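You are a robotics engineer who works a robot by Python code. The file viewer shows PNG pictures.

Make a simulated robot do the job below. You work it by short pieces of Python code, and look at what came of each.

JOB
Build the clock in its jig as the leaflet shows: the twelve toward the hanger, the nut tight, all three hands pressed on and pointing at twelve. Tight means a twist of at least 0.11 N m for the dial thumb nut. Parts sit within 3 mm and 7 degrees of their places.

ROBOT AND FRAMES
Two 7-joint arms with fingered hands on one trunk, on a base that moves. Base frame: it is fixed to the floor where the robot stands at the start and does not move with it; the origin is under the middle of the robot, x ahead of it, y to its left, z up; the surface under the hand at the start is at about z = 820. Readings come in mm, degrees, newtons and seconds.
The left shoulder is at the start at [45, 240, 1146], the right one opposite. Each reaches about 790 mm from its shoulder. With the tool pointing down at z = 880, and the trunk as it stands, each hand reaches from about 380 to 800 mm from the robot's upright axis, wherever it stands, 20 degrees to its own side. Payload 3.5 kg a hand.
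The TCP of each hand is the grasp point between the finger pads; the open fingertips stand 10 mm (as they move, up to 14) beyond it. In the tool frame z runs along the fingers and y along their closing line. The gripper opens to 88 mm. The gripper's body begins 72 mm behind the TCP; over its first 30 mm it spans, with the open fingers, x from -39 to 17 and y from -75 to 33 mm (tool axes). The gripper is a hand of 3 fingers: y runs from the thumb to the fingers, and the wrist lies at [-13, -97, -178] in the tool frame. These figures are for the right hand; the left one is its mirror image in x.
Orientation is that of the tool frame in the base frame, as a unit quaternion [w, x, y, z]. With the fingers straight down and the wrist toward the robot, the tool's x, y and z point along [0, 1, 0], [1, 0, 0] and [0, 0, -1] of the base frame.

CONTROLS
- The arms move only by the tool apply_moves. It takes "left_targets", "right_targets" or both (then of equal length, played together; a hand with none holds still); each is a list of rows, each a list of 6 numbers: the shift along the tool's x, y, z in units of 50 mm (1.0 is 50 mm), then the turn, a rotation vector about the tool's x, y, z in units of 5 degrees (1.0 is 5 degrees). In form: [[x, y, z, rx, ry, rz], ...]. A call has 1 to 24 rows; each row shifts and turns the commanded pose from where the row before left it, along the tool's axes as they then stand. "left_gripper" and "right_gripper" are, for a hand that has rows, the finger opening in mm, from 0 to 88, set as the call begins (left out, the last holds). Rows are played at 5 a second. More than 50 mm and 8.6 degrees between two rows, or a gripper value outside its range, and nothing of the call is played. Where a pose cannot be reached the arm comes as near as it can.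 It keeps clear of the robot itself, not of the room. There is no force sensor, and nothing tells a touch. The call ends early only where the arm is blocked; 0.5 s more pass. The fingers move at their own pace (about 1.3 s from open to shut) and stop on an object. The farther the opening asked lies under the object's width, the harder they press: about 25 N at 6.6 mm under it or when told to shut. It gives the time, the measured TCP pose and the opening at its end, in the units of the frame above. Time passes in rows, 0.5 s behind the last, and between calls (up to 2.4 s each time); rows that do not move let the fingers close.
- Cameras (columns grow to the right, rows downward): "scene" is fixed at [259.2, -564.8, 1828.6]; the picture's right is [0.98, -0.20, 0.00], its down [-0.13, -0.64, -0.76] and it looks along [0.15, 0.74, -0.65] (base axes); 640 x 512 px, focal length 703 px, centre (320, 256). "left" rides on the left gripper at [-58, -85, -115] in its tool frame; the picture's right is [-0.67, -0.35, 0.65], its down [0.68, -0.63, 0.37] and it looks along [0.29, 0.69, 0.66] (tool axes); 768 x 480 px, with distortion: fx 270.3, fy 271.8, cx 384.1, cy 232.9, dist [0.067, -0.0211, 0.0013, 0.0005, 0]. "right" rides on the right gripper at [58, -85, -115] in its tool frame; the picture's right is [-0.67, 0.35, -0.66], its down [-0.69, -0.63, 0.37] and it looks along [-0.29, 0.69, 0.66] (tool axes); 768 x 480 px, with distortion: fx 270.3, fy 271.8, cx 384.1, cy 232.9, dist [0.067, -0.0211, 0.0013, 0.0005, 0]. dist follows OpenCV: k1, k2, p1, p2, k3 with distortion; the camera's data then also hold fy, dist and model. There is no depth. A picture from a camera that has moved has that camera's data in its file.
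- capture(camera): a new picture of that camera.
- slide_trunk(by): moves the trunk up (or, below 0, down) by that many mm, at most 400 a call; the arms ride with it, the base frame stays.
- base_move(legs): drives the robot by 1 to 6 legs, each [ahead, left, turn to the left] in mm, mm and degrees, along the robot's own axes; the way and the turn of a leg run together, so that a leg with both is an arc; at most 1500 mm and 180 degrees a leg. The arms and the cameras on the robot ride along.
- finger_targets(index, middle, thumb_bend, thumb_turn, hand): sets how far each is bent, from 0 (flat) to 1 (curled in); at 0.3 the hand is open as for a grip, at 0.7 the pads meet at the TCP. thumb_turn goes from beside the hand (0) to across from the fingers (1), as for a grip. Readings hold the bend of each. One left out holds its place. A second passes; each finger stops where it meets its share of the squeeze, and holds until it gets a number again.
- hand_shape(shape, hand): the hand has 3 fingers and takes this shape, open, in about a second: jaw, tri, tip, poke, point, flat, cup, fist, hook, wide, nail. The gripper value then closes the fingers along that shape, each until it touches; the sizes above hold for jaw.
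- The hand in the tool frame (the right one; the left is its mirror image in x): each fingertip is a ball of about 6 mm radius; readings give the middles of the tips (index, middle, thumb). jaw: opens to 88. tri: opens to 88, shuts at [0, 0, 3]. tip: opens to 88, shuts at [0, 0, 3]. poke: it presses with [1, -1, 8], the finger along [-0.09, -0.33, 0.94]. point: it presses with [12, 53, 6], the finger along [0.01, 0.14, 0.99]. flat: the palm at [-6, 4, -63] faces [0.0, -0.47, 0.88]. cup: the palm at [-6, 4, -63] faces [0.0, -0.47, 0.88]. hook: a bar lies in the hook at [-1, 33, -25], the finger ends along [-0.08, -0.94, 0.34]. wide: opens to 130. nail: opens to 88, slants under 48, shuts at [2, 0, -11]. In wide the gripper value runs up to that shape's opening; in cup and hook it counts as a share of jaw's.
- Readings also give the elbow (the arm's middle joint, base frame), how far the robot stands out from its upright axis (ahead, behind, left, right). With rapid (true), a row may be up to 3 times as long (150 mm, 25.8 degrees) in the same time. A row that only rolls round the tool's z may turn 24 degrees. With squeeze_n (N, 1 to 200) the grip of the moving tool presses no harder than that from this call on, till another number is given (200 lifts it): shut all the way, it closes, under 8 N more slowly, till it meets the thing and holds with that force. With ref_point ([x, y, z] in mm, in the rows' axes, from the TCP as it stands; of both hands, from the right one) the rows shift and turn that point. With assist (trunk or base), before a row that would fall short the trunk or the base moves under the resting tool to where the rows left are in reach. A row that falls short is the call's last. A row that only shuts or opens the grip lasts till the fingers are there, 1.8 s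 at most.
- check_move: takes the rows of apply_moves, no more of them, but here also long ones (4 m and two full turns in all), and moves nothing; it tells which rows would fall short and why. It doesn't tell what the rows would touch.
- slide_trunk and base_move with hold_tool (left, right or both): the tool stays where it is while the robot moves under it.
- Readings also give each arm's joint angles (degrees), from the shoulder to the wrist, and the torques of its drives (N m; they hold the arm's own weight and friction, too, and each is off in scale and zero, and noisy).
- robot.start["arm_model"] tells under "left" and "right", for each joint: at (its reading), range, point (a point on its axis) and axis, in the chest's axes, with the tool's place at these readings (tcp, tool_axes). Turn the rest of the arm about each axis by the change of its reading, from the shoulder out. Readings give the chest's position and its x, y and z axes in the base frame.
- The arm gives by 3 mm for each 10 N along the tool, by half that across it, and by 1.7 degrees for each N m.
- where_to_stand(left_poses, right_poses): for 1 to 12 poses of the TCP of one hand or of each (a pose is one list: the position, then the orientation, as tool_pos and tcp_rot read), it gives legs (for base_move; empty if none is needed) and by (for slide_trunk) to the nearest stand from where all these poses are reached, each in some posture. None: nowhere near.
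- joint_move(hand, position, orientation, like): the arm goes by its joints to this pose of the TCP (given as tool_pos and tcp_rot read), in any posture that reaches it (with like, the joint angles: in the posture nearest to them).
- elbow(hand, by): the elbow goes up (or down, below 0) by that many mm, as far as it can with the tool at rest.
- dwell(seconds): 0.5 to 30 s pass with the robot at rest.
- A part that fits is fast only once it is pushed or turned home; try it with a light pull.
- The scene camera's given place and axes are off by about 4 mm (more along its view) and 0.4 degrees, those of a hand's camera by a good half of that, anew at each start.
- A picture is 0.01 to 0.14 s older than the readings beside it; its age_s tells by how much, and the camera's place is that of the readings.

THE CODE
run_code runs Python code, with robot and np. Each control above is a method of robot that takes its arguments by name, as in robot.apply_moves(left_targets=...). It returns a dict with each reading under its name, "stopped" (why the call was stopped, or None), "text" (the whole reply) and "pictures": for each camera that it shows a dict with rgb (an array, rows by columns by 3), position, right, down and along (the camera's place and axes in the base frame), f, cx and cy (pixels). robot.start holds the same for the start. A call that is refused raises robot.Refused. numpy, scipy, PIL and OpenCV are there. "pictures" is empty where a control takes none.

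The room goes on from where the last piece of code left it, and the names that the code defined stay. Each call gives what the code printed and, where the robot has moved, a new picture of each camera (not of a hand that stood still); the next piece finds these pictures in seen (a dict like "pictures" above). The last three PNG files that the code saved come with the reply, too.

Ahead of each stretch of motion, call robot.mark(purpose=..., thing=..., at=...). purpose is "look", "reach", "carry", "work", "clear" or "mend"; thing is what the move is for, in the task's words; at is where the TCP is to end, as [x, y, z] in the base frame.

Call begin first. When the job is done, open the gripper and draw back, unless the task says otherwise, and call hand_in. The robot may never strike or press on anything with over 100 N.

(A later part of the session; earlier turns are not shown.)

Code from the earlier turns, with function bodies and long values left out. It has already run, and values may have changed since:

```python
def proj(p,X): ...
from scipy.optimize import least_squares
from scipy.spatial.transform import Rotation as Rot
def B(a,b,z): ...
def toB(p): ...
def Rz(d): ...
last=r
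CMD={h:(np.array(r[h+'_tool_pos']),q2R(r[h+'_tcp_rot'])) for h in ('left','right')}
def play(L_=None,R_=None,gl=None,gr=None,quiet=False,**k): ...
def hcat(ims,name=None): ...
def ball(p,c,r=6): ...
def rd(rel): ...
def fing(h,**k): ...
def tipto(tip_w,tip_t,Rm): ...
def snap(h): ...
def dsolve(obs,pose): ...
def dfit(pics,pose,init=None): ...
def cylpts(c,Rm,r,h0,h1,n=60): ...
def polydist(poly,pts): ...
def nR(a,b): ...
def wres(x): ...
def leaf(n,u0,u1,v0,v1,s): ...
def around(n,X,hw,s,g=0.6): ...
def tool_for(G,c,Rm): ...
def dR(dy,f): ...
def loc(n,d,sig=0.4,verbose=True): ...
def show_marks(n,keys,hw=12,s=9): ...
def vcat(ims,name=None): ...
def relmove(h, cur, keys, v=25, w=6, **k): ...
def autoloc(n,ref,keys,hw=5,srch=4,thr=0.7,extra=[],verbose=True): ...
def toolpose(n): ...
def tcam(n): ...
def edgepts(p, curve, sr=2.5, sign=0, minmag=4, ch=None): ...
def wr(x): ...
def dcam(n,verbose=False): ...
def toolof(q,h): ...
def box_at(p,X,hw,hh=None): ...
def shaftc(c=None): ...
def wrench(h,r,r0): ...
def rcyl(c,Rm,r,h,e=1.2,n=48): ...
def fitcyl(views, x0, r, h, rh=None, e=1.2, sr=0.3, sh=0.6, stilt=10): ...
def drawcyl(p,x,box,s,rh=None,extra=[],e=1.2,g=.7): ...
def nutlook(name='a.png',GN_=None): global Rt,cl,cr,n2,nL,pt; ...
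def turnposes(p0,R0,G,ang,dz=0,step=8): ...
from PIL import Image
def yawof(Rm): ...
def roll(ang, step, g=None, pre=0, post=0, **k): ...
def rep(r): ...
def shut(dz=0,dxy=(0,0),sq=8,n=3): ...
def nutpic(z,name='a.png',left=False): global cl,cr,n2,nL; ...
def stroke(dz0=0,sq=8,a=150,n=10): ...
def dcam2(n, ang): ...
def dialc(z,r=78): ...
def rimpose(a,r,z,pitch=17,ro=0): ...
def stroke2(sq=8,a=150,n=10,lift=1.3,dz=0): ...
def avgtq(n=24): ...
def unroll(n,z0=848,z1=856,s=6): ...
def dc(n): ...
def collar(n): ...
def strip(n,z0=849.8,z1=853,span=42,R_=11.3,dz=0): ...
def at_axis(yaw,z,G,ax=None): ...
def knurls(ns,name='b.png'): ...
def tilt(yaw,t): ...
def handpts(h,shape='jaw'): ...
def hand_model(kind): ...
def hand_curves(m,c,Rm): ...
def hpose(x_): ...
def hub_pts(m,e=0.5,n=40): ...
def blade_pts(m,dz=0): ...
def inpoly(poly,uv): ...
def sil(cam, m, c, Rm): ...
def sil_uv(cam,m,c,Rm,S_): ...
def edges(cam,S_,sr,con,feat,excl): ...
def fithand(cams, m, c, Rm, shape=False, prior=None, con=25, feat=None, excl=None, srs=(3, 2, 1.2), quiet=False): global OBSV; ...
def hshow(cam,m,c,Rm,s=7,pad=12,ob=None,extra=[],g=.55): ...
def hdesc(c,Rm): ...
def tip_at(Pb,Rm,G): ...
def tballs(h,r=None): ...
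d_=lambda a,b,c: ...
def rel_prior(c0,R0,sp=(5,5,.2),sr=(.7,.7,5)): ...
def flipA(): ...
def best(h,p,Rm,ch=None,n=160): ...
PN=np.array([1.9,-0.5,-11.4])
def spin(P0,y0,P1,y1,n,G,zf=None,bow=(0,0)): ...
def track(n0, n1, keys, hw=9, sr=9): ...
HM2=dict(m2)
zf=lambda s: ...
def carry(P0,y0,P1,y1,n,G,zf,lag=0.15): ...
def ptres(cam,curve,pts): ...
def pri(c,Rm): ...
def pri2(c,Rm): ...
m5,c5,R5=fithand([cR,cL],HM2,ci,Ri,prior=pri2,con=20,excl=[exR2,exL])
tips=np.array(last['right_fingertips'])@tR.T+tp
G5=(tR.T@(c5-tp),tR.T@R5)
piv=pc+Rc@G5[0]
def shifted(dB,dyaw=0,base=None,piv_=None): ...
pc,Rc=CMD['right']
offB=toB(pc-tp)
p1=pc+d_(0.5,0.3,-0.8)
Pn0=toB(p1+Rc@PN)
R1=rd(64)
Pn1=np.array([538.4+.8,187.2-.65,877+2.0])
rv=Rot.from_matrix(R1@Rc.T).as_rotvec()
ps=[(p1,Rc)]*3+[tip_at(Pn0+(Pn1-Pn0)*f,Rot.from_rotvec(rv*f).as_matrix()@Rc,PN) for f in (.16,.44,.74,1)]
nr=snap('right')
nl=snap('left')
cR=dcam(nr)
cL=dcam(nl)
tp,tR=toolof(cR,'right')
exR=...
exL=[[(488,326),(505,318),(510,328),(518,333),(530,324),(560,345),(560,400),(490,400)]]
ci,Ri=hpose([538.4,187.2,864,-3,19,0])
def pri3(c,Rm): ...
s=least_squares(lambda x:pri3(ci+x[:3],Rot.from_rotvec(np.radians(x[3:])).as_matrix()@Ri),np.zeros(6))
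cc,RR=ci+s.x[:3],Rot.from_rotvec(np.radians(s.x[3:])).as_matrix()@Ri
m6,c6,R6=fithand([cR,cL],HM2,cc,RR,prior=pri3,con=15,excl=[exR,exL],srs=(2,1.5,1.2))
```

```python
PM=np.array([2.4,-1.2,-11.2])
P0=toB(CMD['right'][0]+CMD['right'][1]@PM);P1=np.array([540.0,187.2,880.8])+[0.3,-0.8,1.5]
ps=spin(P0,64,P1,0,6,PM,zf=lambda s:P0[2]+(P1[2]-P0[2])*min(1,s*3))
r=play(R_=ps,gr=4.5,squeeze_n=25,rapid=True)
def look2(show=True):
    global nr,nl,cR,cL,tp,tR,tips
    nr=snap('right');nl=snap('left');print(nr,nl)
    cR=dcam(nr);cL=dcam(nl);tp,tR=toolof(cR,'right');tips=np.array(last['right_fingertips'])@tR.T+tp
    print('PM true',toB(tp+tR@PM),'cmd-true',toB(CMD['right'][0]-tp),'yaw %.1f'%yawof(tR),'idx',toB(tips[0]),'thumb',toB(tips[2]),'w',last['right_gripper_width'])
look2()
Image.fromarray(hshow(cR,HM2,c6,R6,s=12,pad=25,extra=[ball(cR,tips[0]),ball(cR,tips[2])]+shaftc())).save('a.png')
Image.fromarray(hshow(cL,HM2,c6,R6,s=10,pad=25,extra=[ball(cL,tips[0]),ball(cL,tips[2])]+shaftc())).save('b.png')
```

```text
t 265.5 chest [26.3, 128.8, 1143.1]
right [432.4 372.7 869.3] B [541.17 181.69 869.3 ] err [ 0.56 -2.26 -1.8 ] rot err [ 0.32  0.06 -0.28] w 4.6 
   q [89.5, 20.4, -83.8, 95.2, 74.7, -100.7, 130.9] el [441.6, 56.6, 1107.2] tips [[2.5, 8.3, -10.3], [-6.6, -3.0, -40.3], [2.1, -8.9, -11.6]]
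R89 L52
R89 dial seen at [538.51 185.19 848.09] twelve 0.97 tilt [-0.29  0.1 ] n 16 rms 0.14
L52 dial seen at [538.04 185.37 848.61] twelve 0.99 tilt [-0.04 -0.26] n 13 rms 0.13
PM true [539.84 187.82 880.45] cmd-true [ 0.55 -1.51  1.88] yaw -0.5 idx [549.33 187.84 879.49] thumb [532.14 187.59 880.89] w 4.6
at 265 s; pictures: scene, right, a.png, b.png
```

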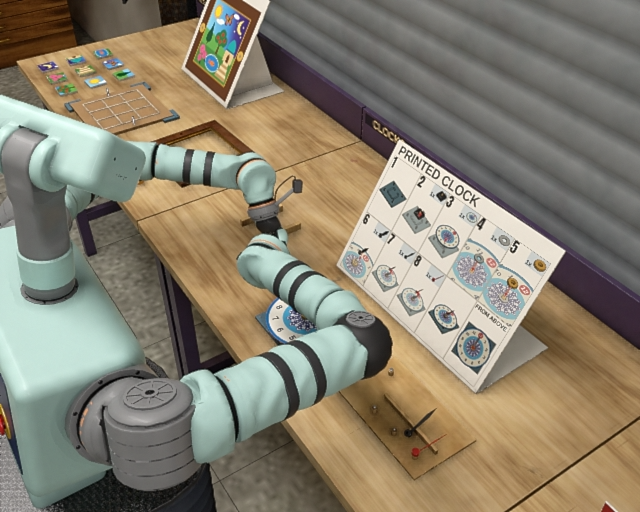

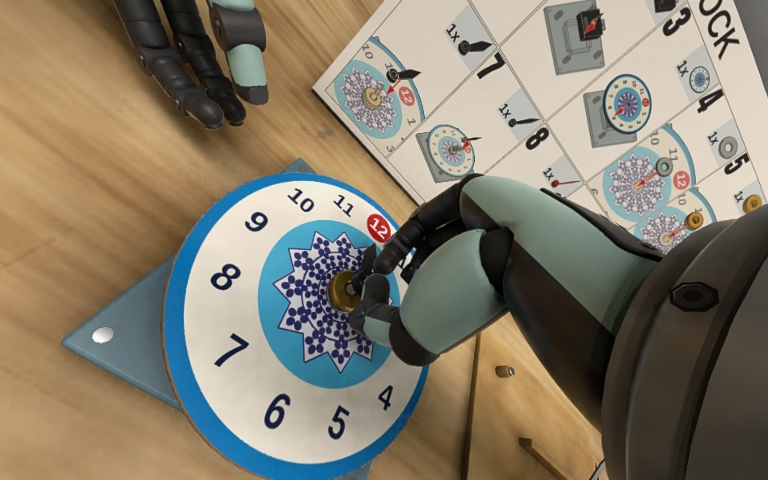

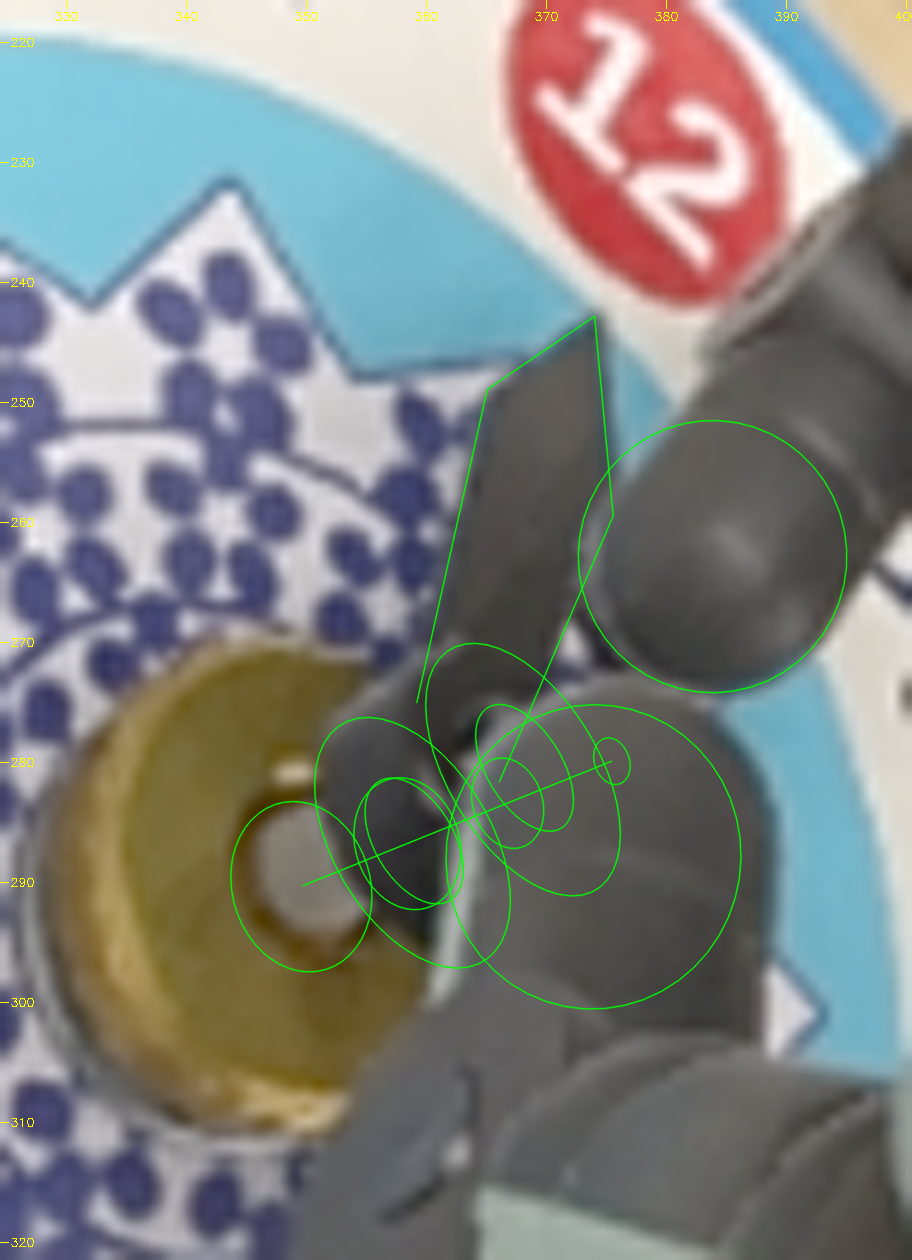

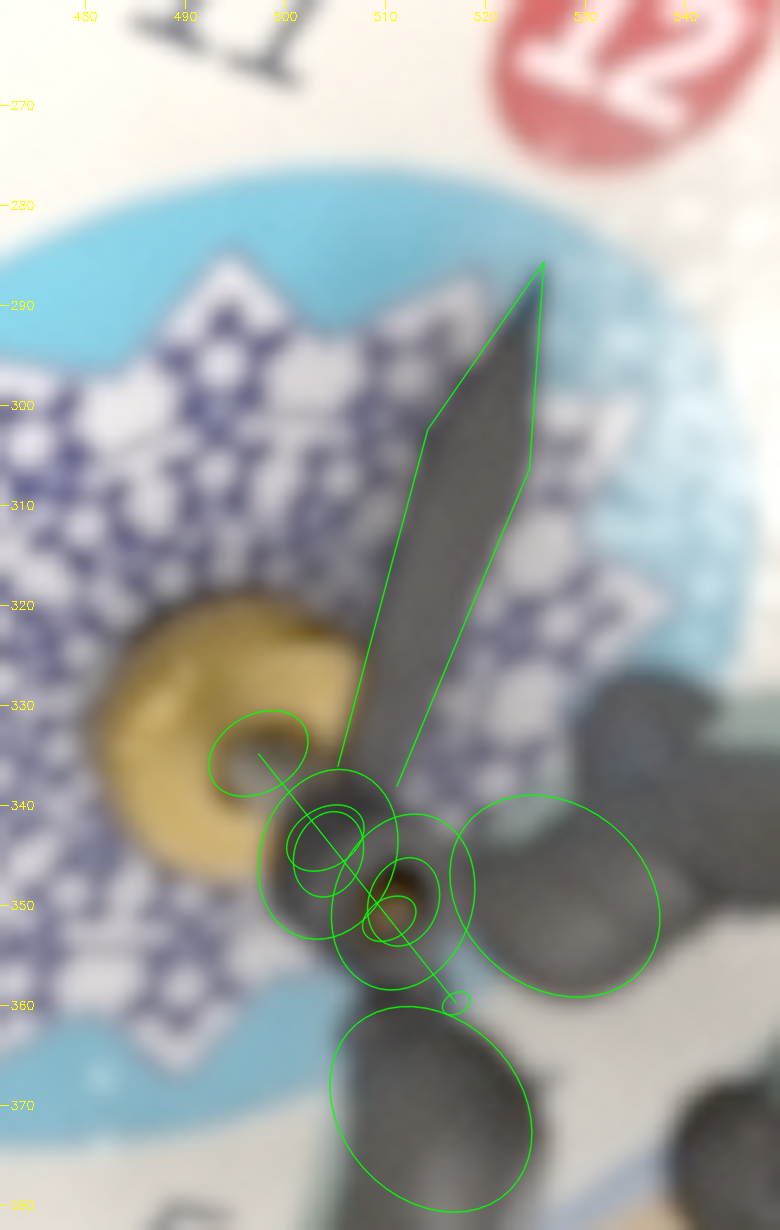

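```python
robot.mark(purpose='work',thing='hour hand (press on)',at=B(539.5,183,856).tolist())
pc,Rc=CMD['right']
ps=[(pc+d_(-0.7,-0.1,-2.4),Rc),(pc+d_(-1.5,-0.1,-4.2),Rc),(pc+d_(-2.2,-0.1,-6.0),Rc)]
r=play(R_=ps)
look2()
ci,Ri=hpose([538.4,187.2,863,0,0,0])
Image.fromarray(hshow(cR,HM2,ci,Ri,s=12,pad=25,extra=[ball(cR,tips[0]),ball(cR,tips[2])])).save('a.png')
Image.fromarray(hshow(cL,HM2,ci,Ri,s=10,pad=25,extra=[ball(cL,tips[0]),ball(cL,tips[2])])).save('b.png')
```

```text
t 266.6 chest [26.4, 128.7, 1143.1]
right [429.8 372.8 865.2] B [538.8  182.77 865.2 ] err [-0.04 -1.24  0.1 ] rot err [0.22 0.13 0.07] w 3.6 
   q [88.9, 20.2, -84.3, 95.2, 73.8, -100.4, 131.1] el [438.9, 56.6, 1100.5] tips [[2.5, 8.3, -10.3], [-7.5, -2.4, -38.9], [1.9, -9.3, -10.3]]
R90 L53
R90 dial seen at [537.66 184.79 848.4 ] twelve 0.82 tilt [-0.31  0.09] n 15 rms 0.17
L53 dial seen at [537.95 185.38 848.62] twelve 0.95 tilt [-0.01 -0.24] n 13 rms 0.14
PM true [538.26 187.39 874.74] cmd-true [-0.08 -1.17  1.59] yaw -0.4 idx [547.76 187.44 873.79] thumb [530.15 186.96 873.88] w 3.6
at 267 s; pictures: scene, right, a.png, b.png
```

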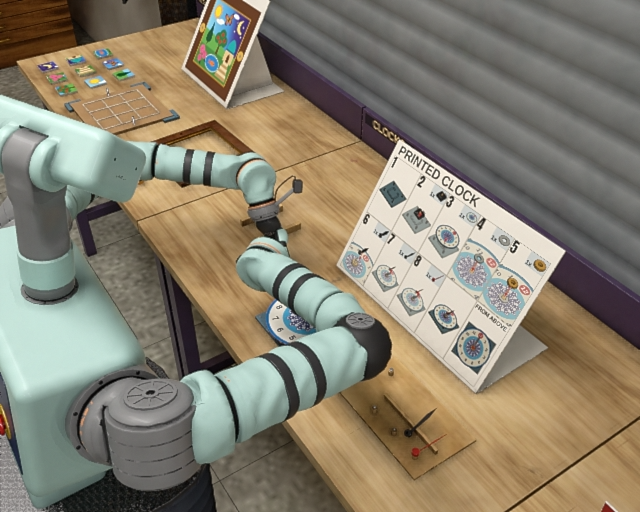

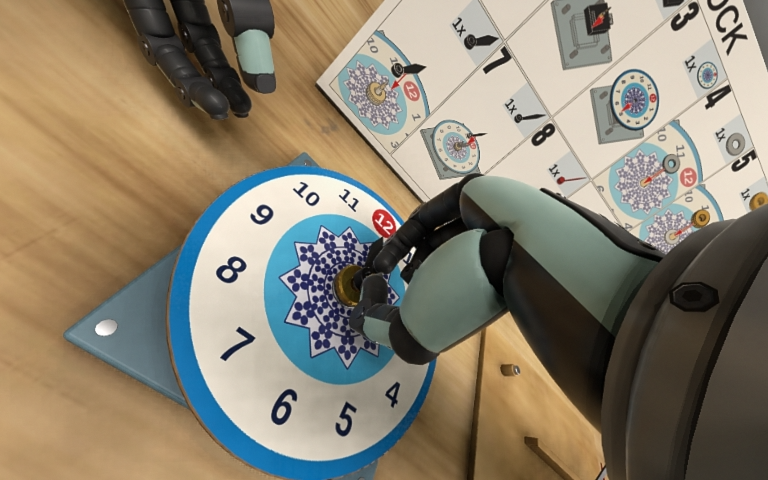

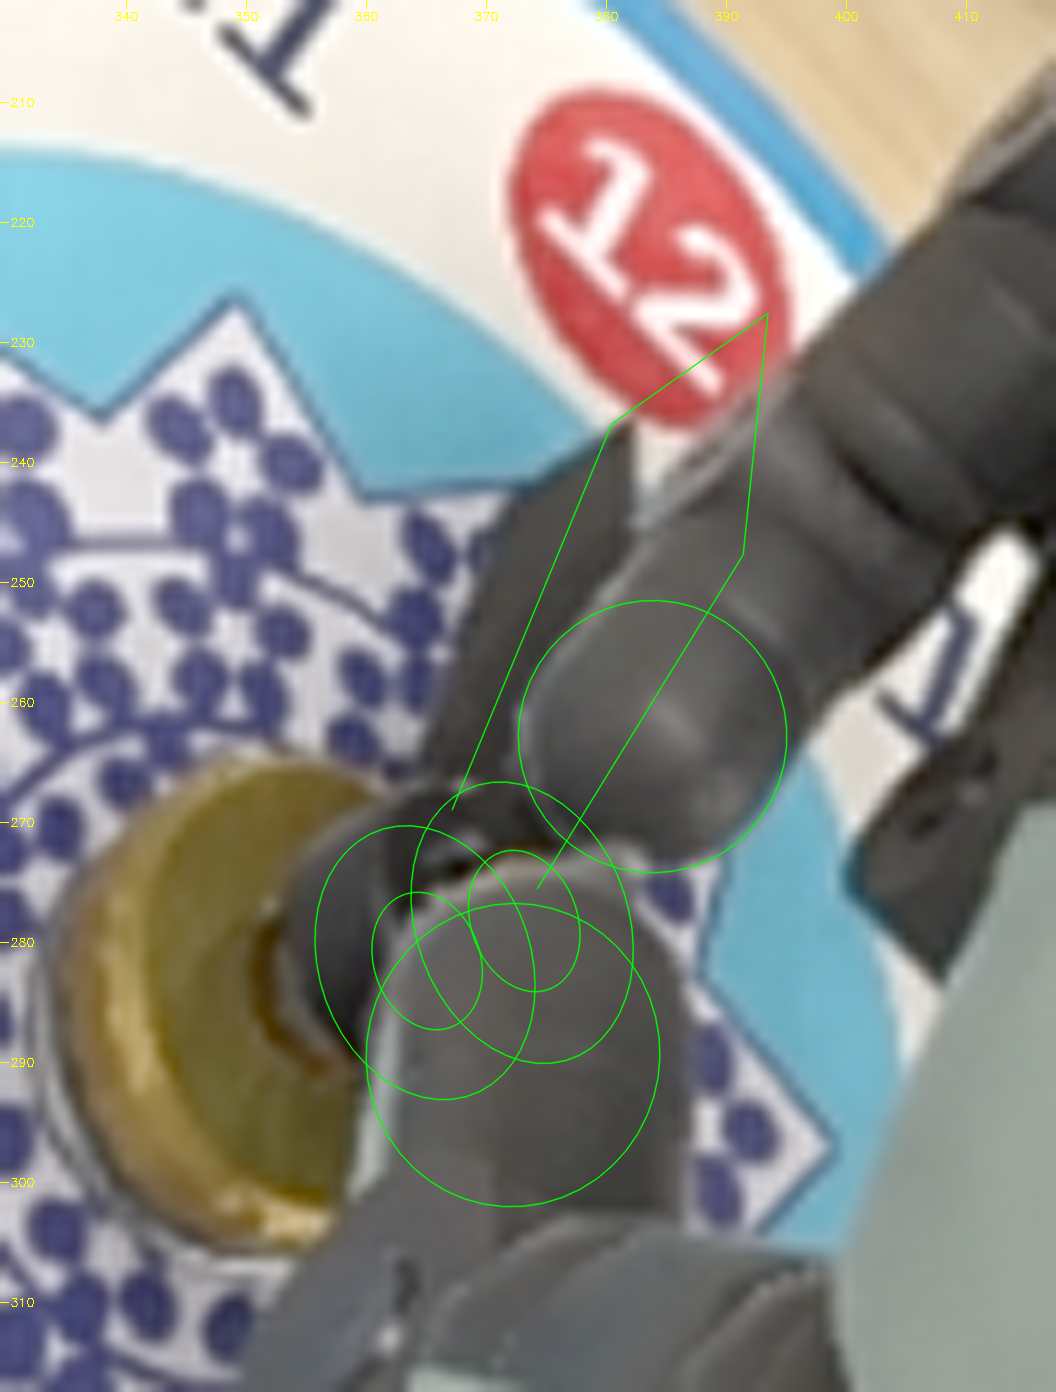

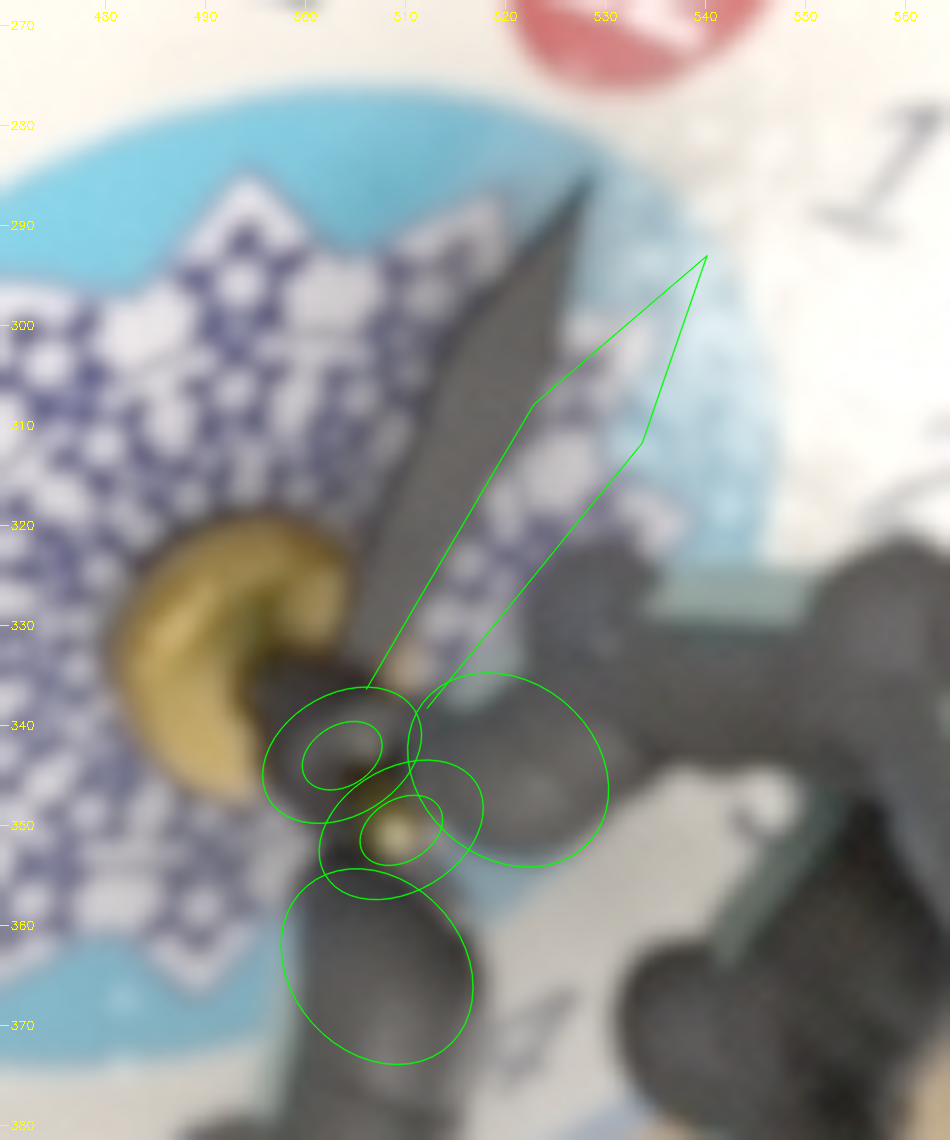

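```python
def ballpoly(cam,c,r=7.2): return [tuple(x) for x in proj(cam,ball(cam,c,r))[::3]]
exR=[ballpoly(cR,tips[0]),ballpoly(cR,tips[2],7.8),[(374,255),(383,243),(400,240),(395,265)]]
exL=[ballpoly(cL,tips[0]),ballpoly(cL,tips[2])]
ci,Ri=hpose([538.4,187.2,860,0,8,0])
def mkpri(uvL=None,uvR=None,L=45.5,sp=(.5,.5,3),sr=8,zb=1.0):
    def pr(c,Rm):
        o=[toB(c-ci)/np.array(sp),np.degrees(Rot.from_matrix(Rm@Ri.T).as_rotvec())/sr]
        if uvL is not None:o.append((proj(cL,c+Rm@[L,0,zb])[0]-uvL)/1.0)
        if uvR is not None:o.append((proj(cR,c+Rm@[L,0,zb])[0]-uvR)/1.0)
        return np.concatenate(o)
    return pr
def prefit(pr):
    s=least_squares(lambda x:pr(ci+x[:3],Rot.from_rotvec(np.radians(x[3:])).as_matrix()@Ri),np.zeros(6))
    cc,RR=ci+s.x[:3],Rot.from_rotvec(np.radians(s.x[3:])).as_matrix()@Ri;print('pre',hdesc(cc,RR),s.cost);return cc,RR
pr=mkpri([529.2,284.2],[382.2,236.3]);cc,RR=prefit(pr)
m7,c7,R7=fithand([cR,cL],HM2,cc,RR,prior=pr,con=15,excl=[exR,exL],srs=(2.5,1.5,1.2))
print(hdesc(c7,R7),'top',toB(c7+R7[:,2]*HM2['h']),'tip',toB(c7+R7@[45.5,0,1]))
Image.fromarray(hshow(cR,m7,c7,R7,s=14,pad=12,ob=OBSV[0])).save('a.png')
Image.fromarray(hshow(cL,m7,c7,R7,s=11,pad=12,ob=OBSV[1])).save('b.png')
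```

```text
pre foot [538.48 187.19 859.05] heading -1.7 blade rise -10.6 axis [ 0.18 -0.    0.98] 0.22559358911901778
n [19, 44] rms 0.27 sd [0.12 0.15 0.19 1.09 0.48 0.38] 
foot [538.42 187.39 859.69] heading -1.5 blade rise -11.4 axis [ 0.2  -0.06  0.98] top [539.79 186.94 866.53] tip [583.2  186.19 851.67]
at 267 s; pictures: a.png, b.png
```

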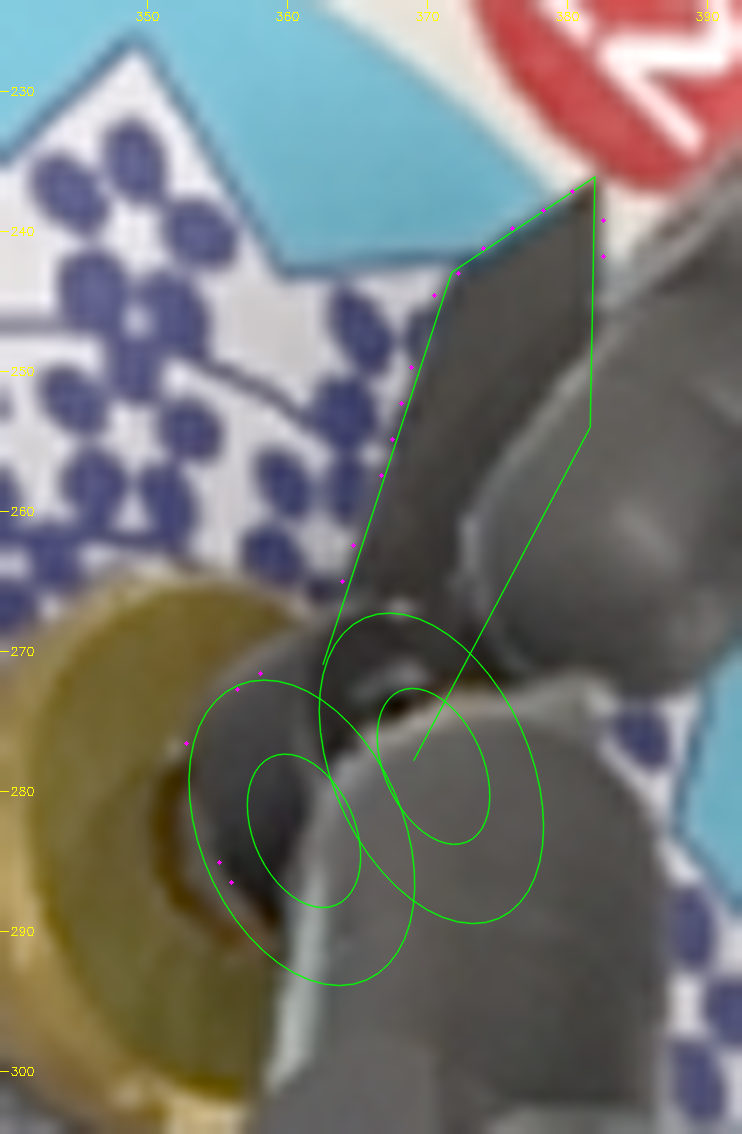

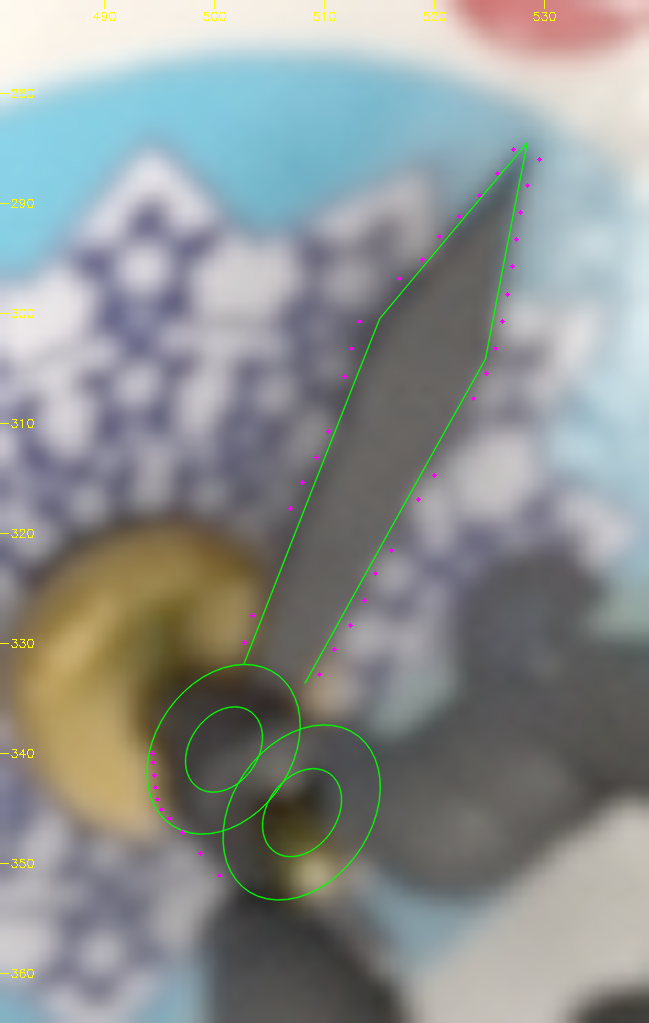

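```python
pc,Rc=CMD['right'];r0=last
ps=[(pc+d_(0,-0.1,-1.8),Rc),(pc+d_(-0.4,-0.1,-3.4),Rc),(pc+d_(-0.5,-0.1,-5),Rc),(pc+d_(-0.5,-0.1,-6.6),Rc)]
r=play(R_=ps)
look2(); print(wrench('right',r,r0))
ci,Ri=hpose([538.4,187.2,856.2,-1.5,0,0])
Image.fromarray(hshow(cR,HM2,ci,Ri,s=12,pad=25,extra=[ball(cR,tips[0]),ball(cR,tips[2])])).save('a.png')
Image.fromarray(hshow(cL,HM2,ci,Ri,s=10,pad=25,extra=[ball(cL,tips[0]),ball(cL,tips[2])])).save('b.png')
```

```text
t 267.5 chest [26.3, 128.6, 1143.1]
right [429.1 372.8 859.2] B [538.15 183.03 859.2 ] err [-0.31 -0.96  0.7 ] rot err [0.22 0.13 0.07] w 3.4 
   q [88.4, 19.7, -84.6, 94.6, 73.1, -100.0, 131.0] el [438.2, 58.1, 1100.2] tips [[2.5, 8.3, -10.3], [-7.5, -2.4, -38.9], [1.9, -9.3, -10.3]]
R91 L54
R91 dial seen at [538.36 183.72 847.71] twelve 0.87 tilt [-0.29  0.03] n 15 rms 0.21
L54 dial seen at [537.95 185.49 848.61] twelve 0.91 tilt [ 0.02 -0.2 ] n 13 rms 0.14
PM true [537.7  188.24 869.37] cmd-true [-0.03 -2.12  0.36] yaw -0.4 idx [547.2  188.28 868.41] thumb [529.6  187.8  868.51] w 3.4
[-0.39 -0.44  2.98]
at 268 s; pictures: scene, right, a.png, b.png
```

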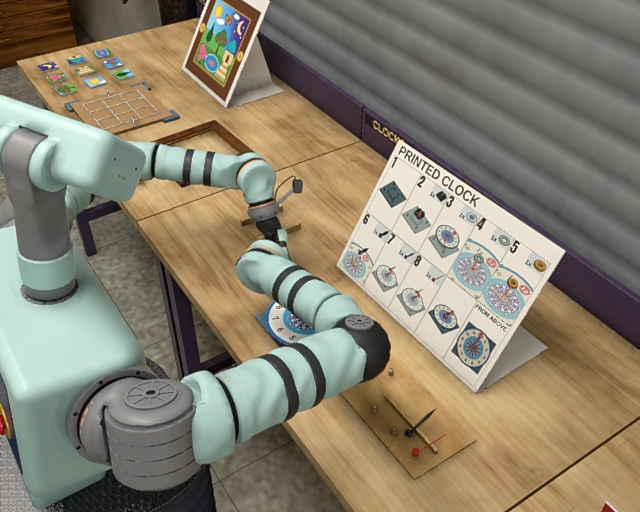

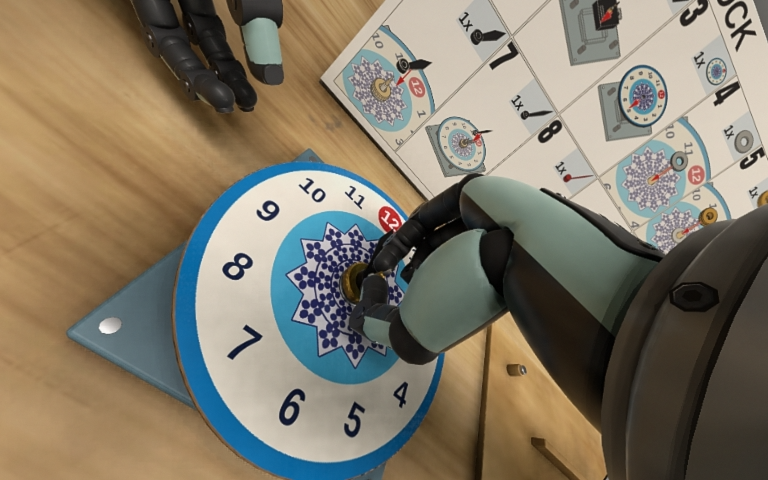

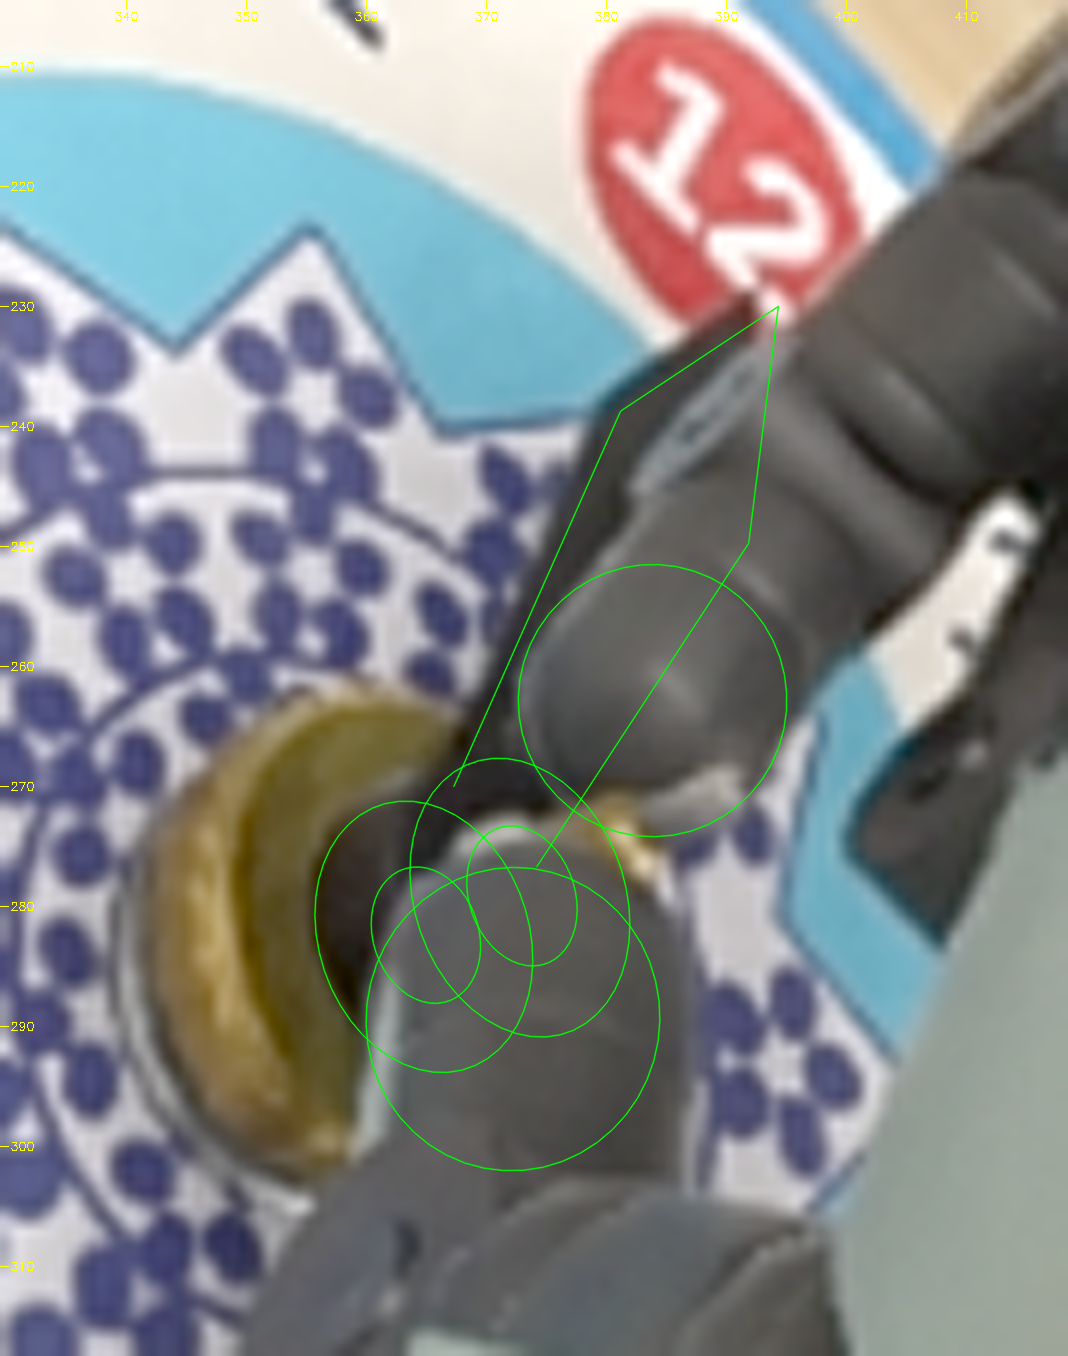

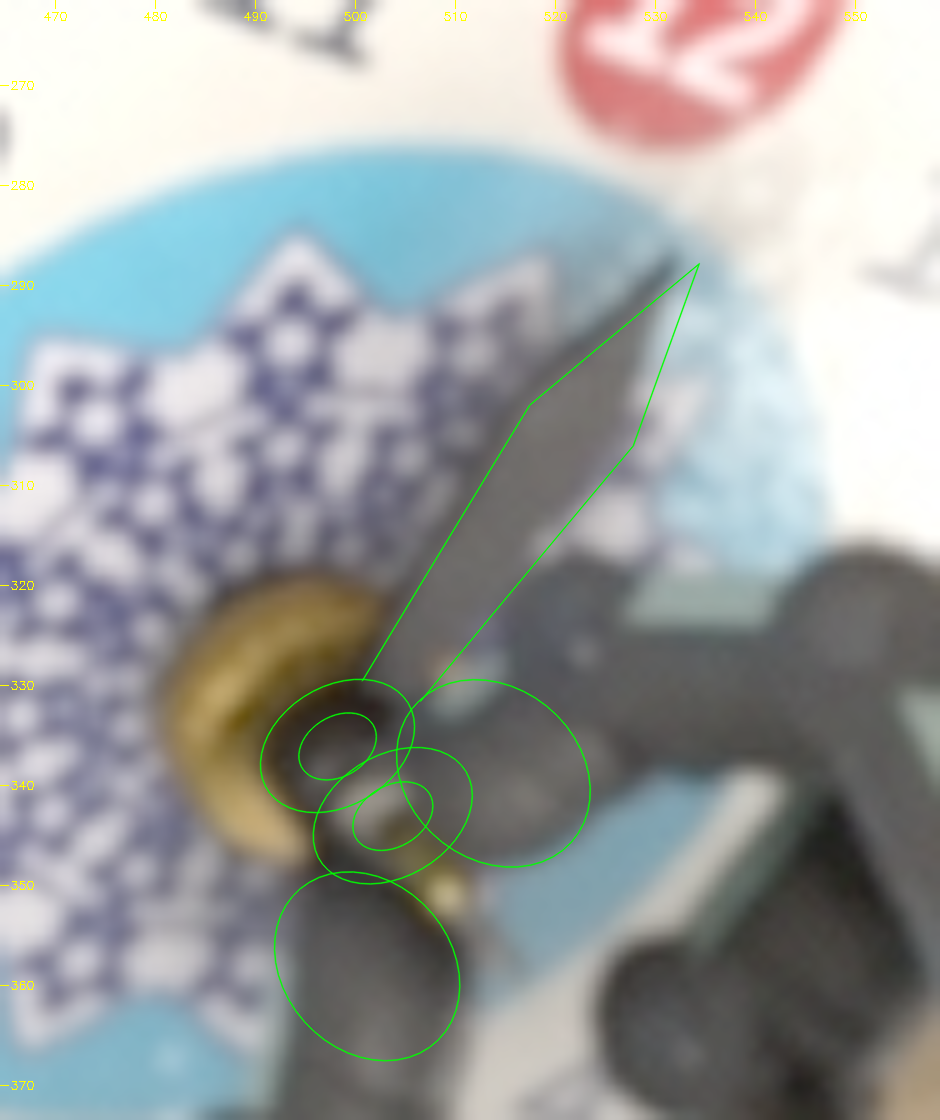

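```python
exR=[ballpoly(cR,tips[0]),ballpoly(cR,tips[2],8.2),[(374,255),(381,243),(394,231),(404,240),(395,265)]]
exL=[ballpoly(cL,tips[0]),ballpoly(cL,tips[2]),[(507,326),(514,322),(520,315),(532,316),(532,340),(505,340)]]
ci,Ri=hpose([538.4,187.2,856,0,0,0])
pr=mkpri([532.6,286.3],[392.6,228.7]);cc,RR=prefit(pr)
m8,c8,R8=fithand([cR,cL],HM2,cc,RR,prior=pr,con=15,excl=[exR,exL],srs=(2.5,1.5,1.2))
print(hdesc(c8,R8),'top',toB(c8+R8[:,2]*HM2['h']),'tip',toB(c8+R8@[45.5,0,1]))
Image.fromarray(hcat([hshow(cR,m8,c8,R8,s=12,pad=12,ob=OBSV[0]),hshow(cL,m8,c8,R8,s=11,pad=12,ob=OBSV[1])])).save('b.png')
# the left camera as a check of the right tool's place
print(toB(toolpose(nr)[0]),toB(tp))
```

```text
pre foot [538.56 187.2  855.99] heading 0.2 blade rise -0.5 axis [0.01 0.   1.  ] 0.13013487783642444
n [29, 40] rms 0.27 sd [0.11 0.12 0.18 1.49 0.54 0.27] 
foot [538.4  187.65 855.5 ] heading -0.1 blade rise 0.1 axis [-0.   -0.09  1.  ] top [538.39 187.04 862.46] tip [583.9  187.51 856.6 ]
[538.73 182.43 858.36] [538.83 185.92 858.14]
at 268 s; pictures: b.png
```

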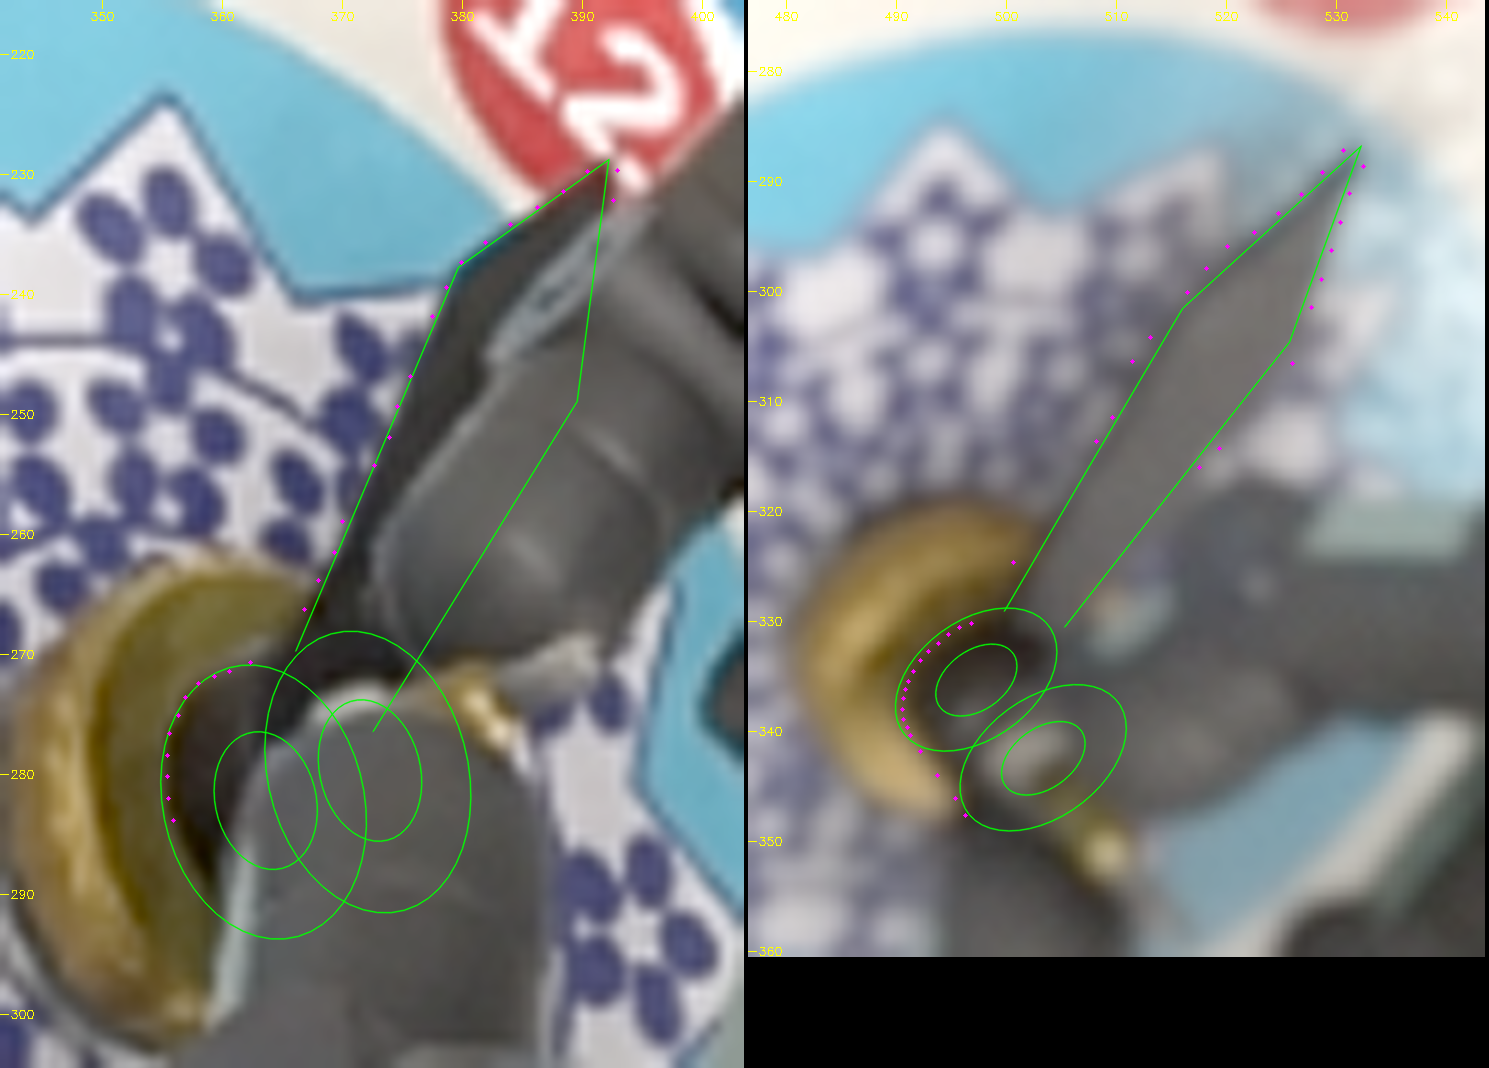

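```python
pc,Rc=CMD['right']
ps=[(pc+d_(0.1,-0.4,-1.7),Rc),(pc+d_(0.2,-0.8,-3.4),Rc)]
r=play(R_=ps)
look2();print(wrench('right',r,r0))
exR=[ballpoly(cR,tips[0]),ballpoly(cR,tips[2],8.2),[(374,255),(381,243),(394,231),(404,240),(395,265)]]
exL=[ballpoly(cL,tips[0]),ballpoly(cL,tips[2]),[(507,326),(514,322),(520,314),(532,315),(532,340),(505,340)]]
ci,Ri=hpose([538.4,187.2,855.8,0,0,0]);pr=mkpri(sp=(.3,.3,3))
m9,c9,R9=fithand([cR,cL],HM2,ci,Ri,prior=pr,con=15,excl=[exR,exL],srs=(2.5,1.5,1.2))
print(hdesc(c9,R9),'top',toB(c9+R9[:,2]*HM2['h']),'tip',toB(c9+R9@[45.5,0,1]))
Image.fromarray(hcat([hshow(cR,m9,c9,R9,s=12,pad=12,ob=OBSV[0]),hshow(cL,m9,c9,R9,s=11,pad=12,ob=OBSV[1])])).save('b.png')
```

```text
t 268.2 chest [25.0, 128.4, 1144.0]
right [429.5 373.4 857.5] B [538.75 183.44 857.5 ] err [-0.4   0.31  2.4 ] rot err [0.48 0.09 0.07] w 6.6 
   q [88.1, 19.8, -84.7, 94.5, 72.6, -99.7, 130.8] el [438.0, 56.4, 1096.7] tips [[2.3, 8.3, -11.6], [-7.5, -2.4, -38.9], [2.0, -9.0, -12.0]]
R92 L55
R92 dial seen at [537.82 185.1  848.54] twelve 0.90 tilt [-0.28  0.11] n 15 rms 0.25
L55 dial seen at [537.57 185.05 848.32] twelve 0.91 tilt [-0.15 -0.22] n 12 rms 0.10
PM true [537.69 187.97 868.17] cmd-true [ 0.16 -2.66 -1.85] yaw -0.4 idx [547.19 187.81 868.54] thumb [529.89 187.61 869.  ] w 6.6
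[-0.39  3.2   6.41]
n [29, 34] rms 0.28 sd [0.11 0.12 0.19 1.7  0.66 0.27] 
foot [538.48 187.65 856.2 ] heading -0.0 blade rise -0.3 axis [ 0.01 -0.02  1.  ] top [538.51 187.51 863.18] tip [583.98 187.6  856.96]
at 268 s; pictures: scene, b.png
```

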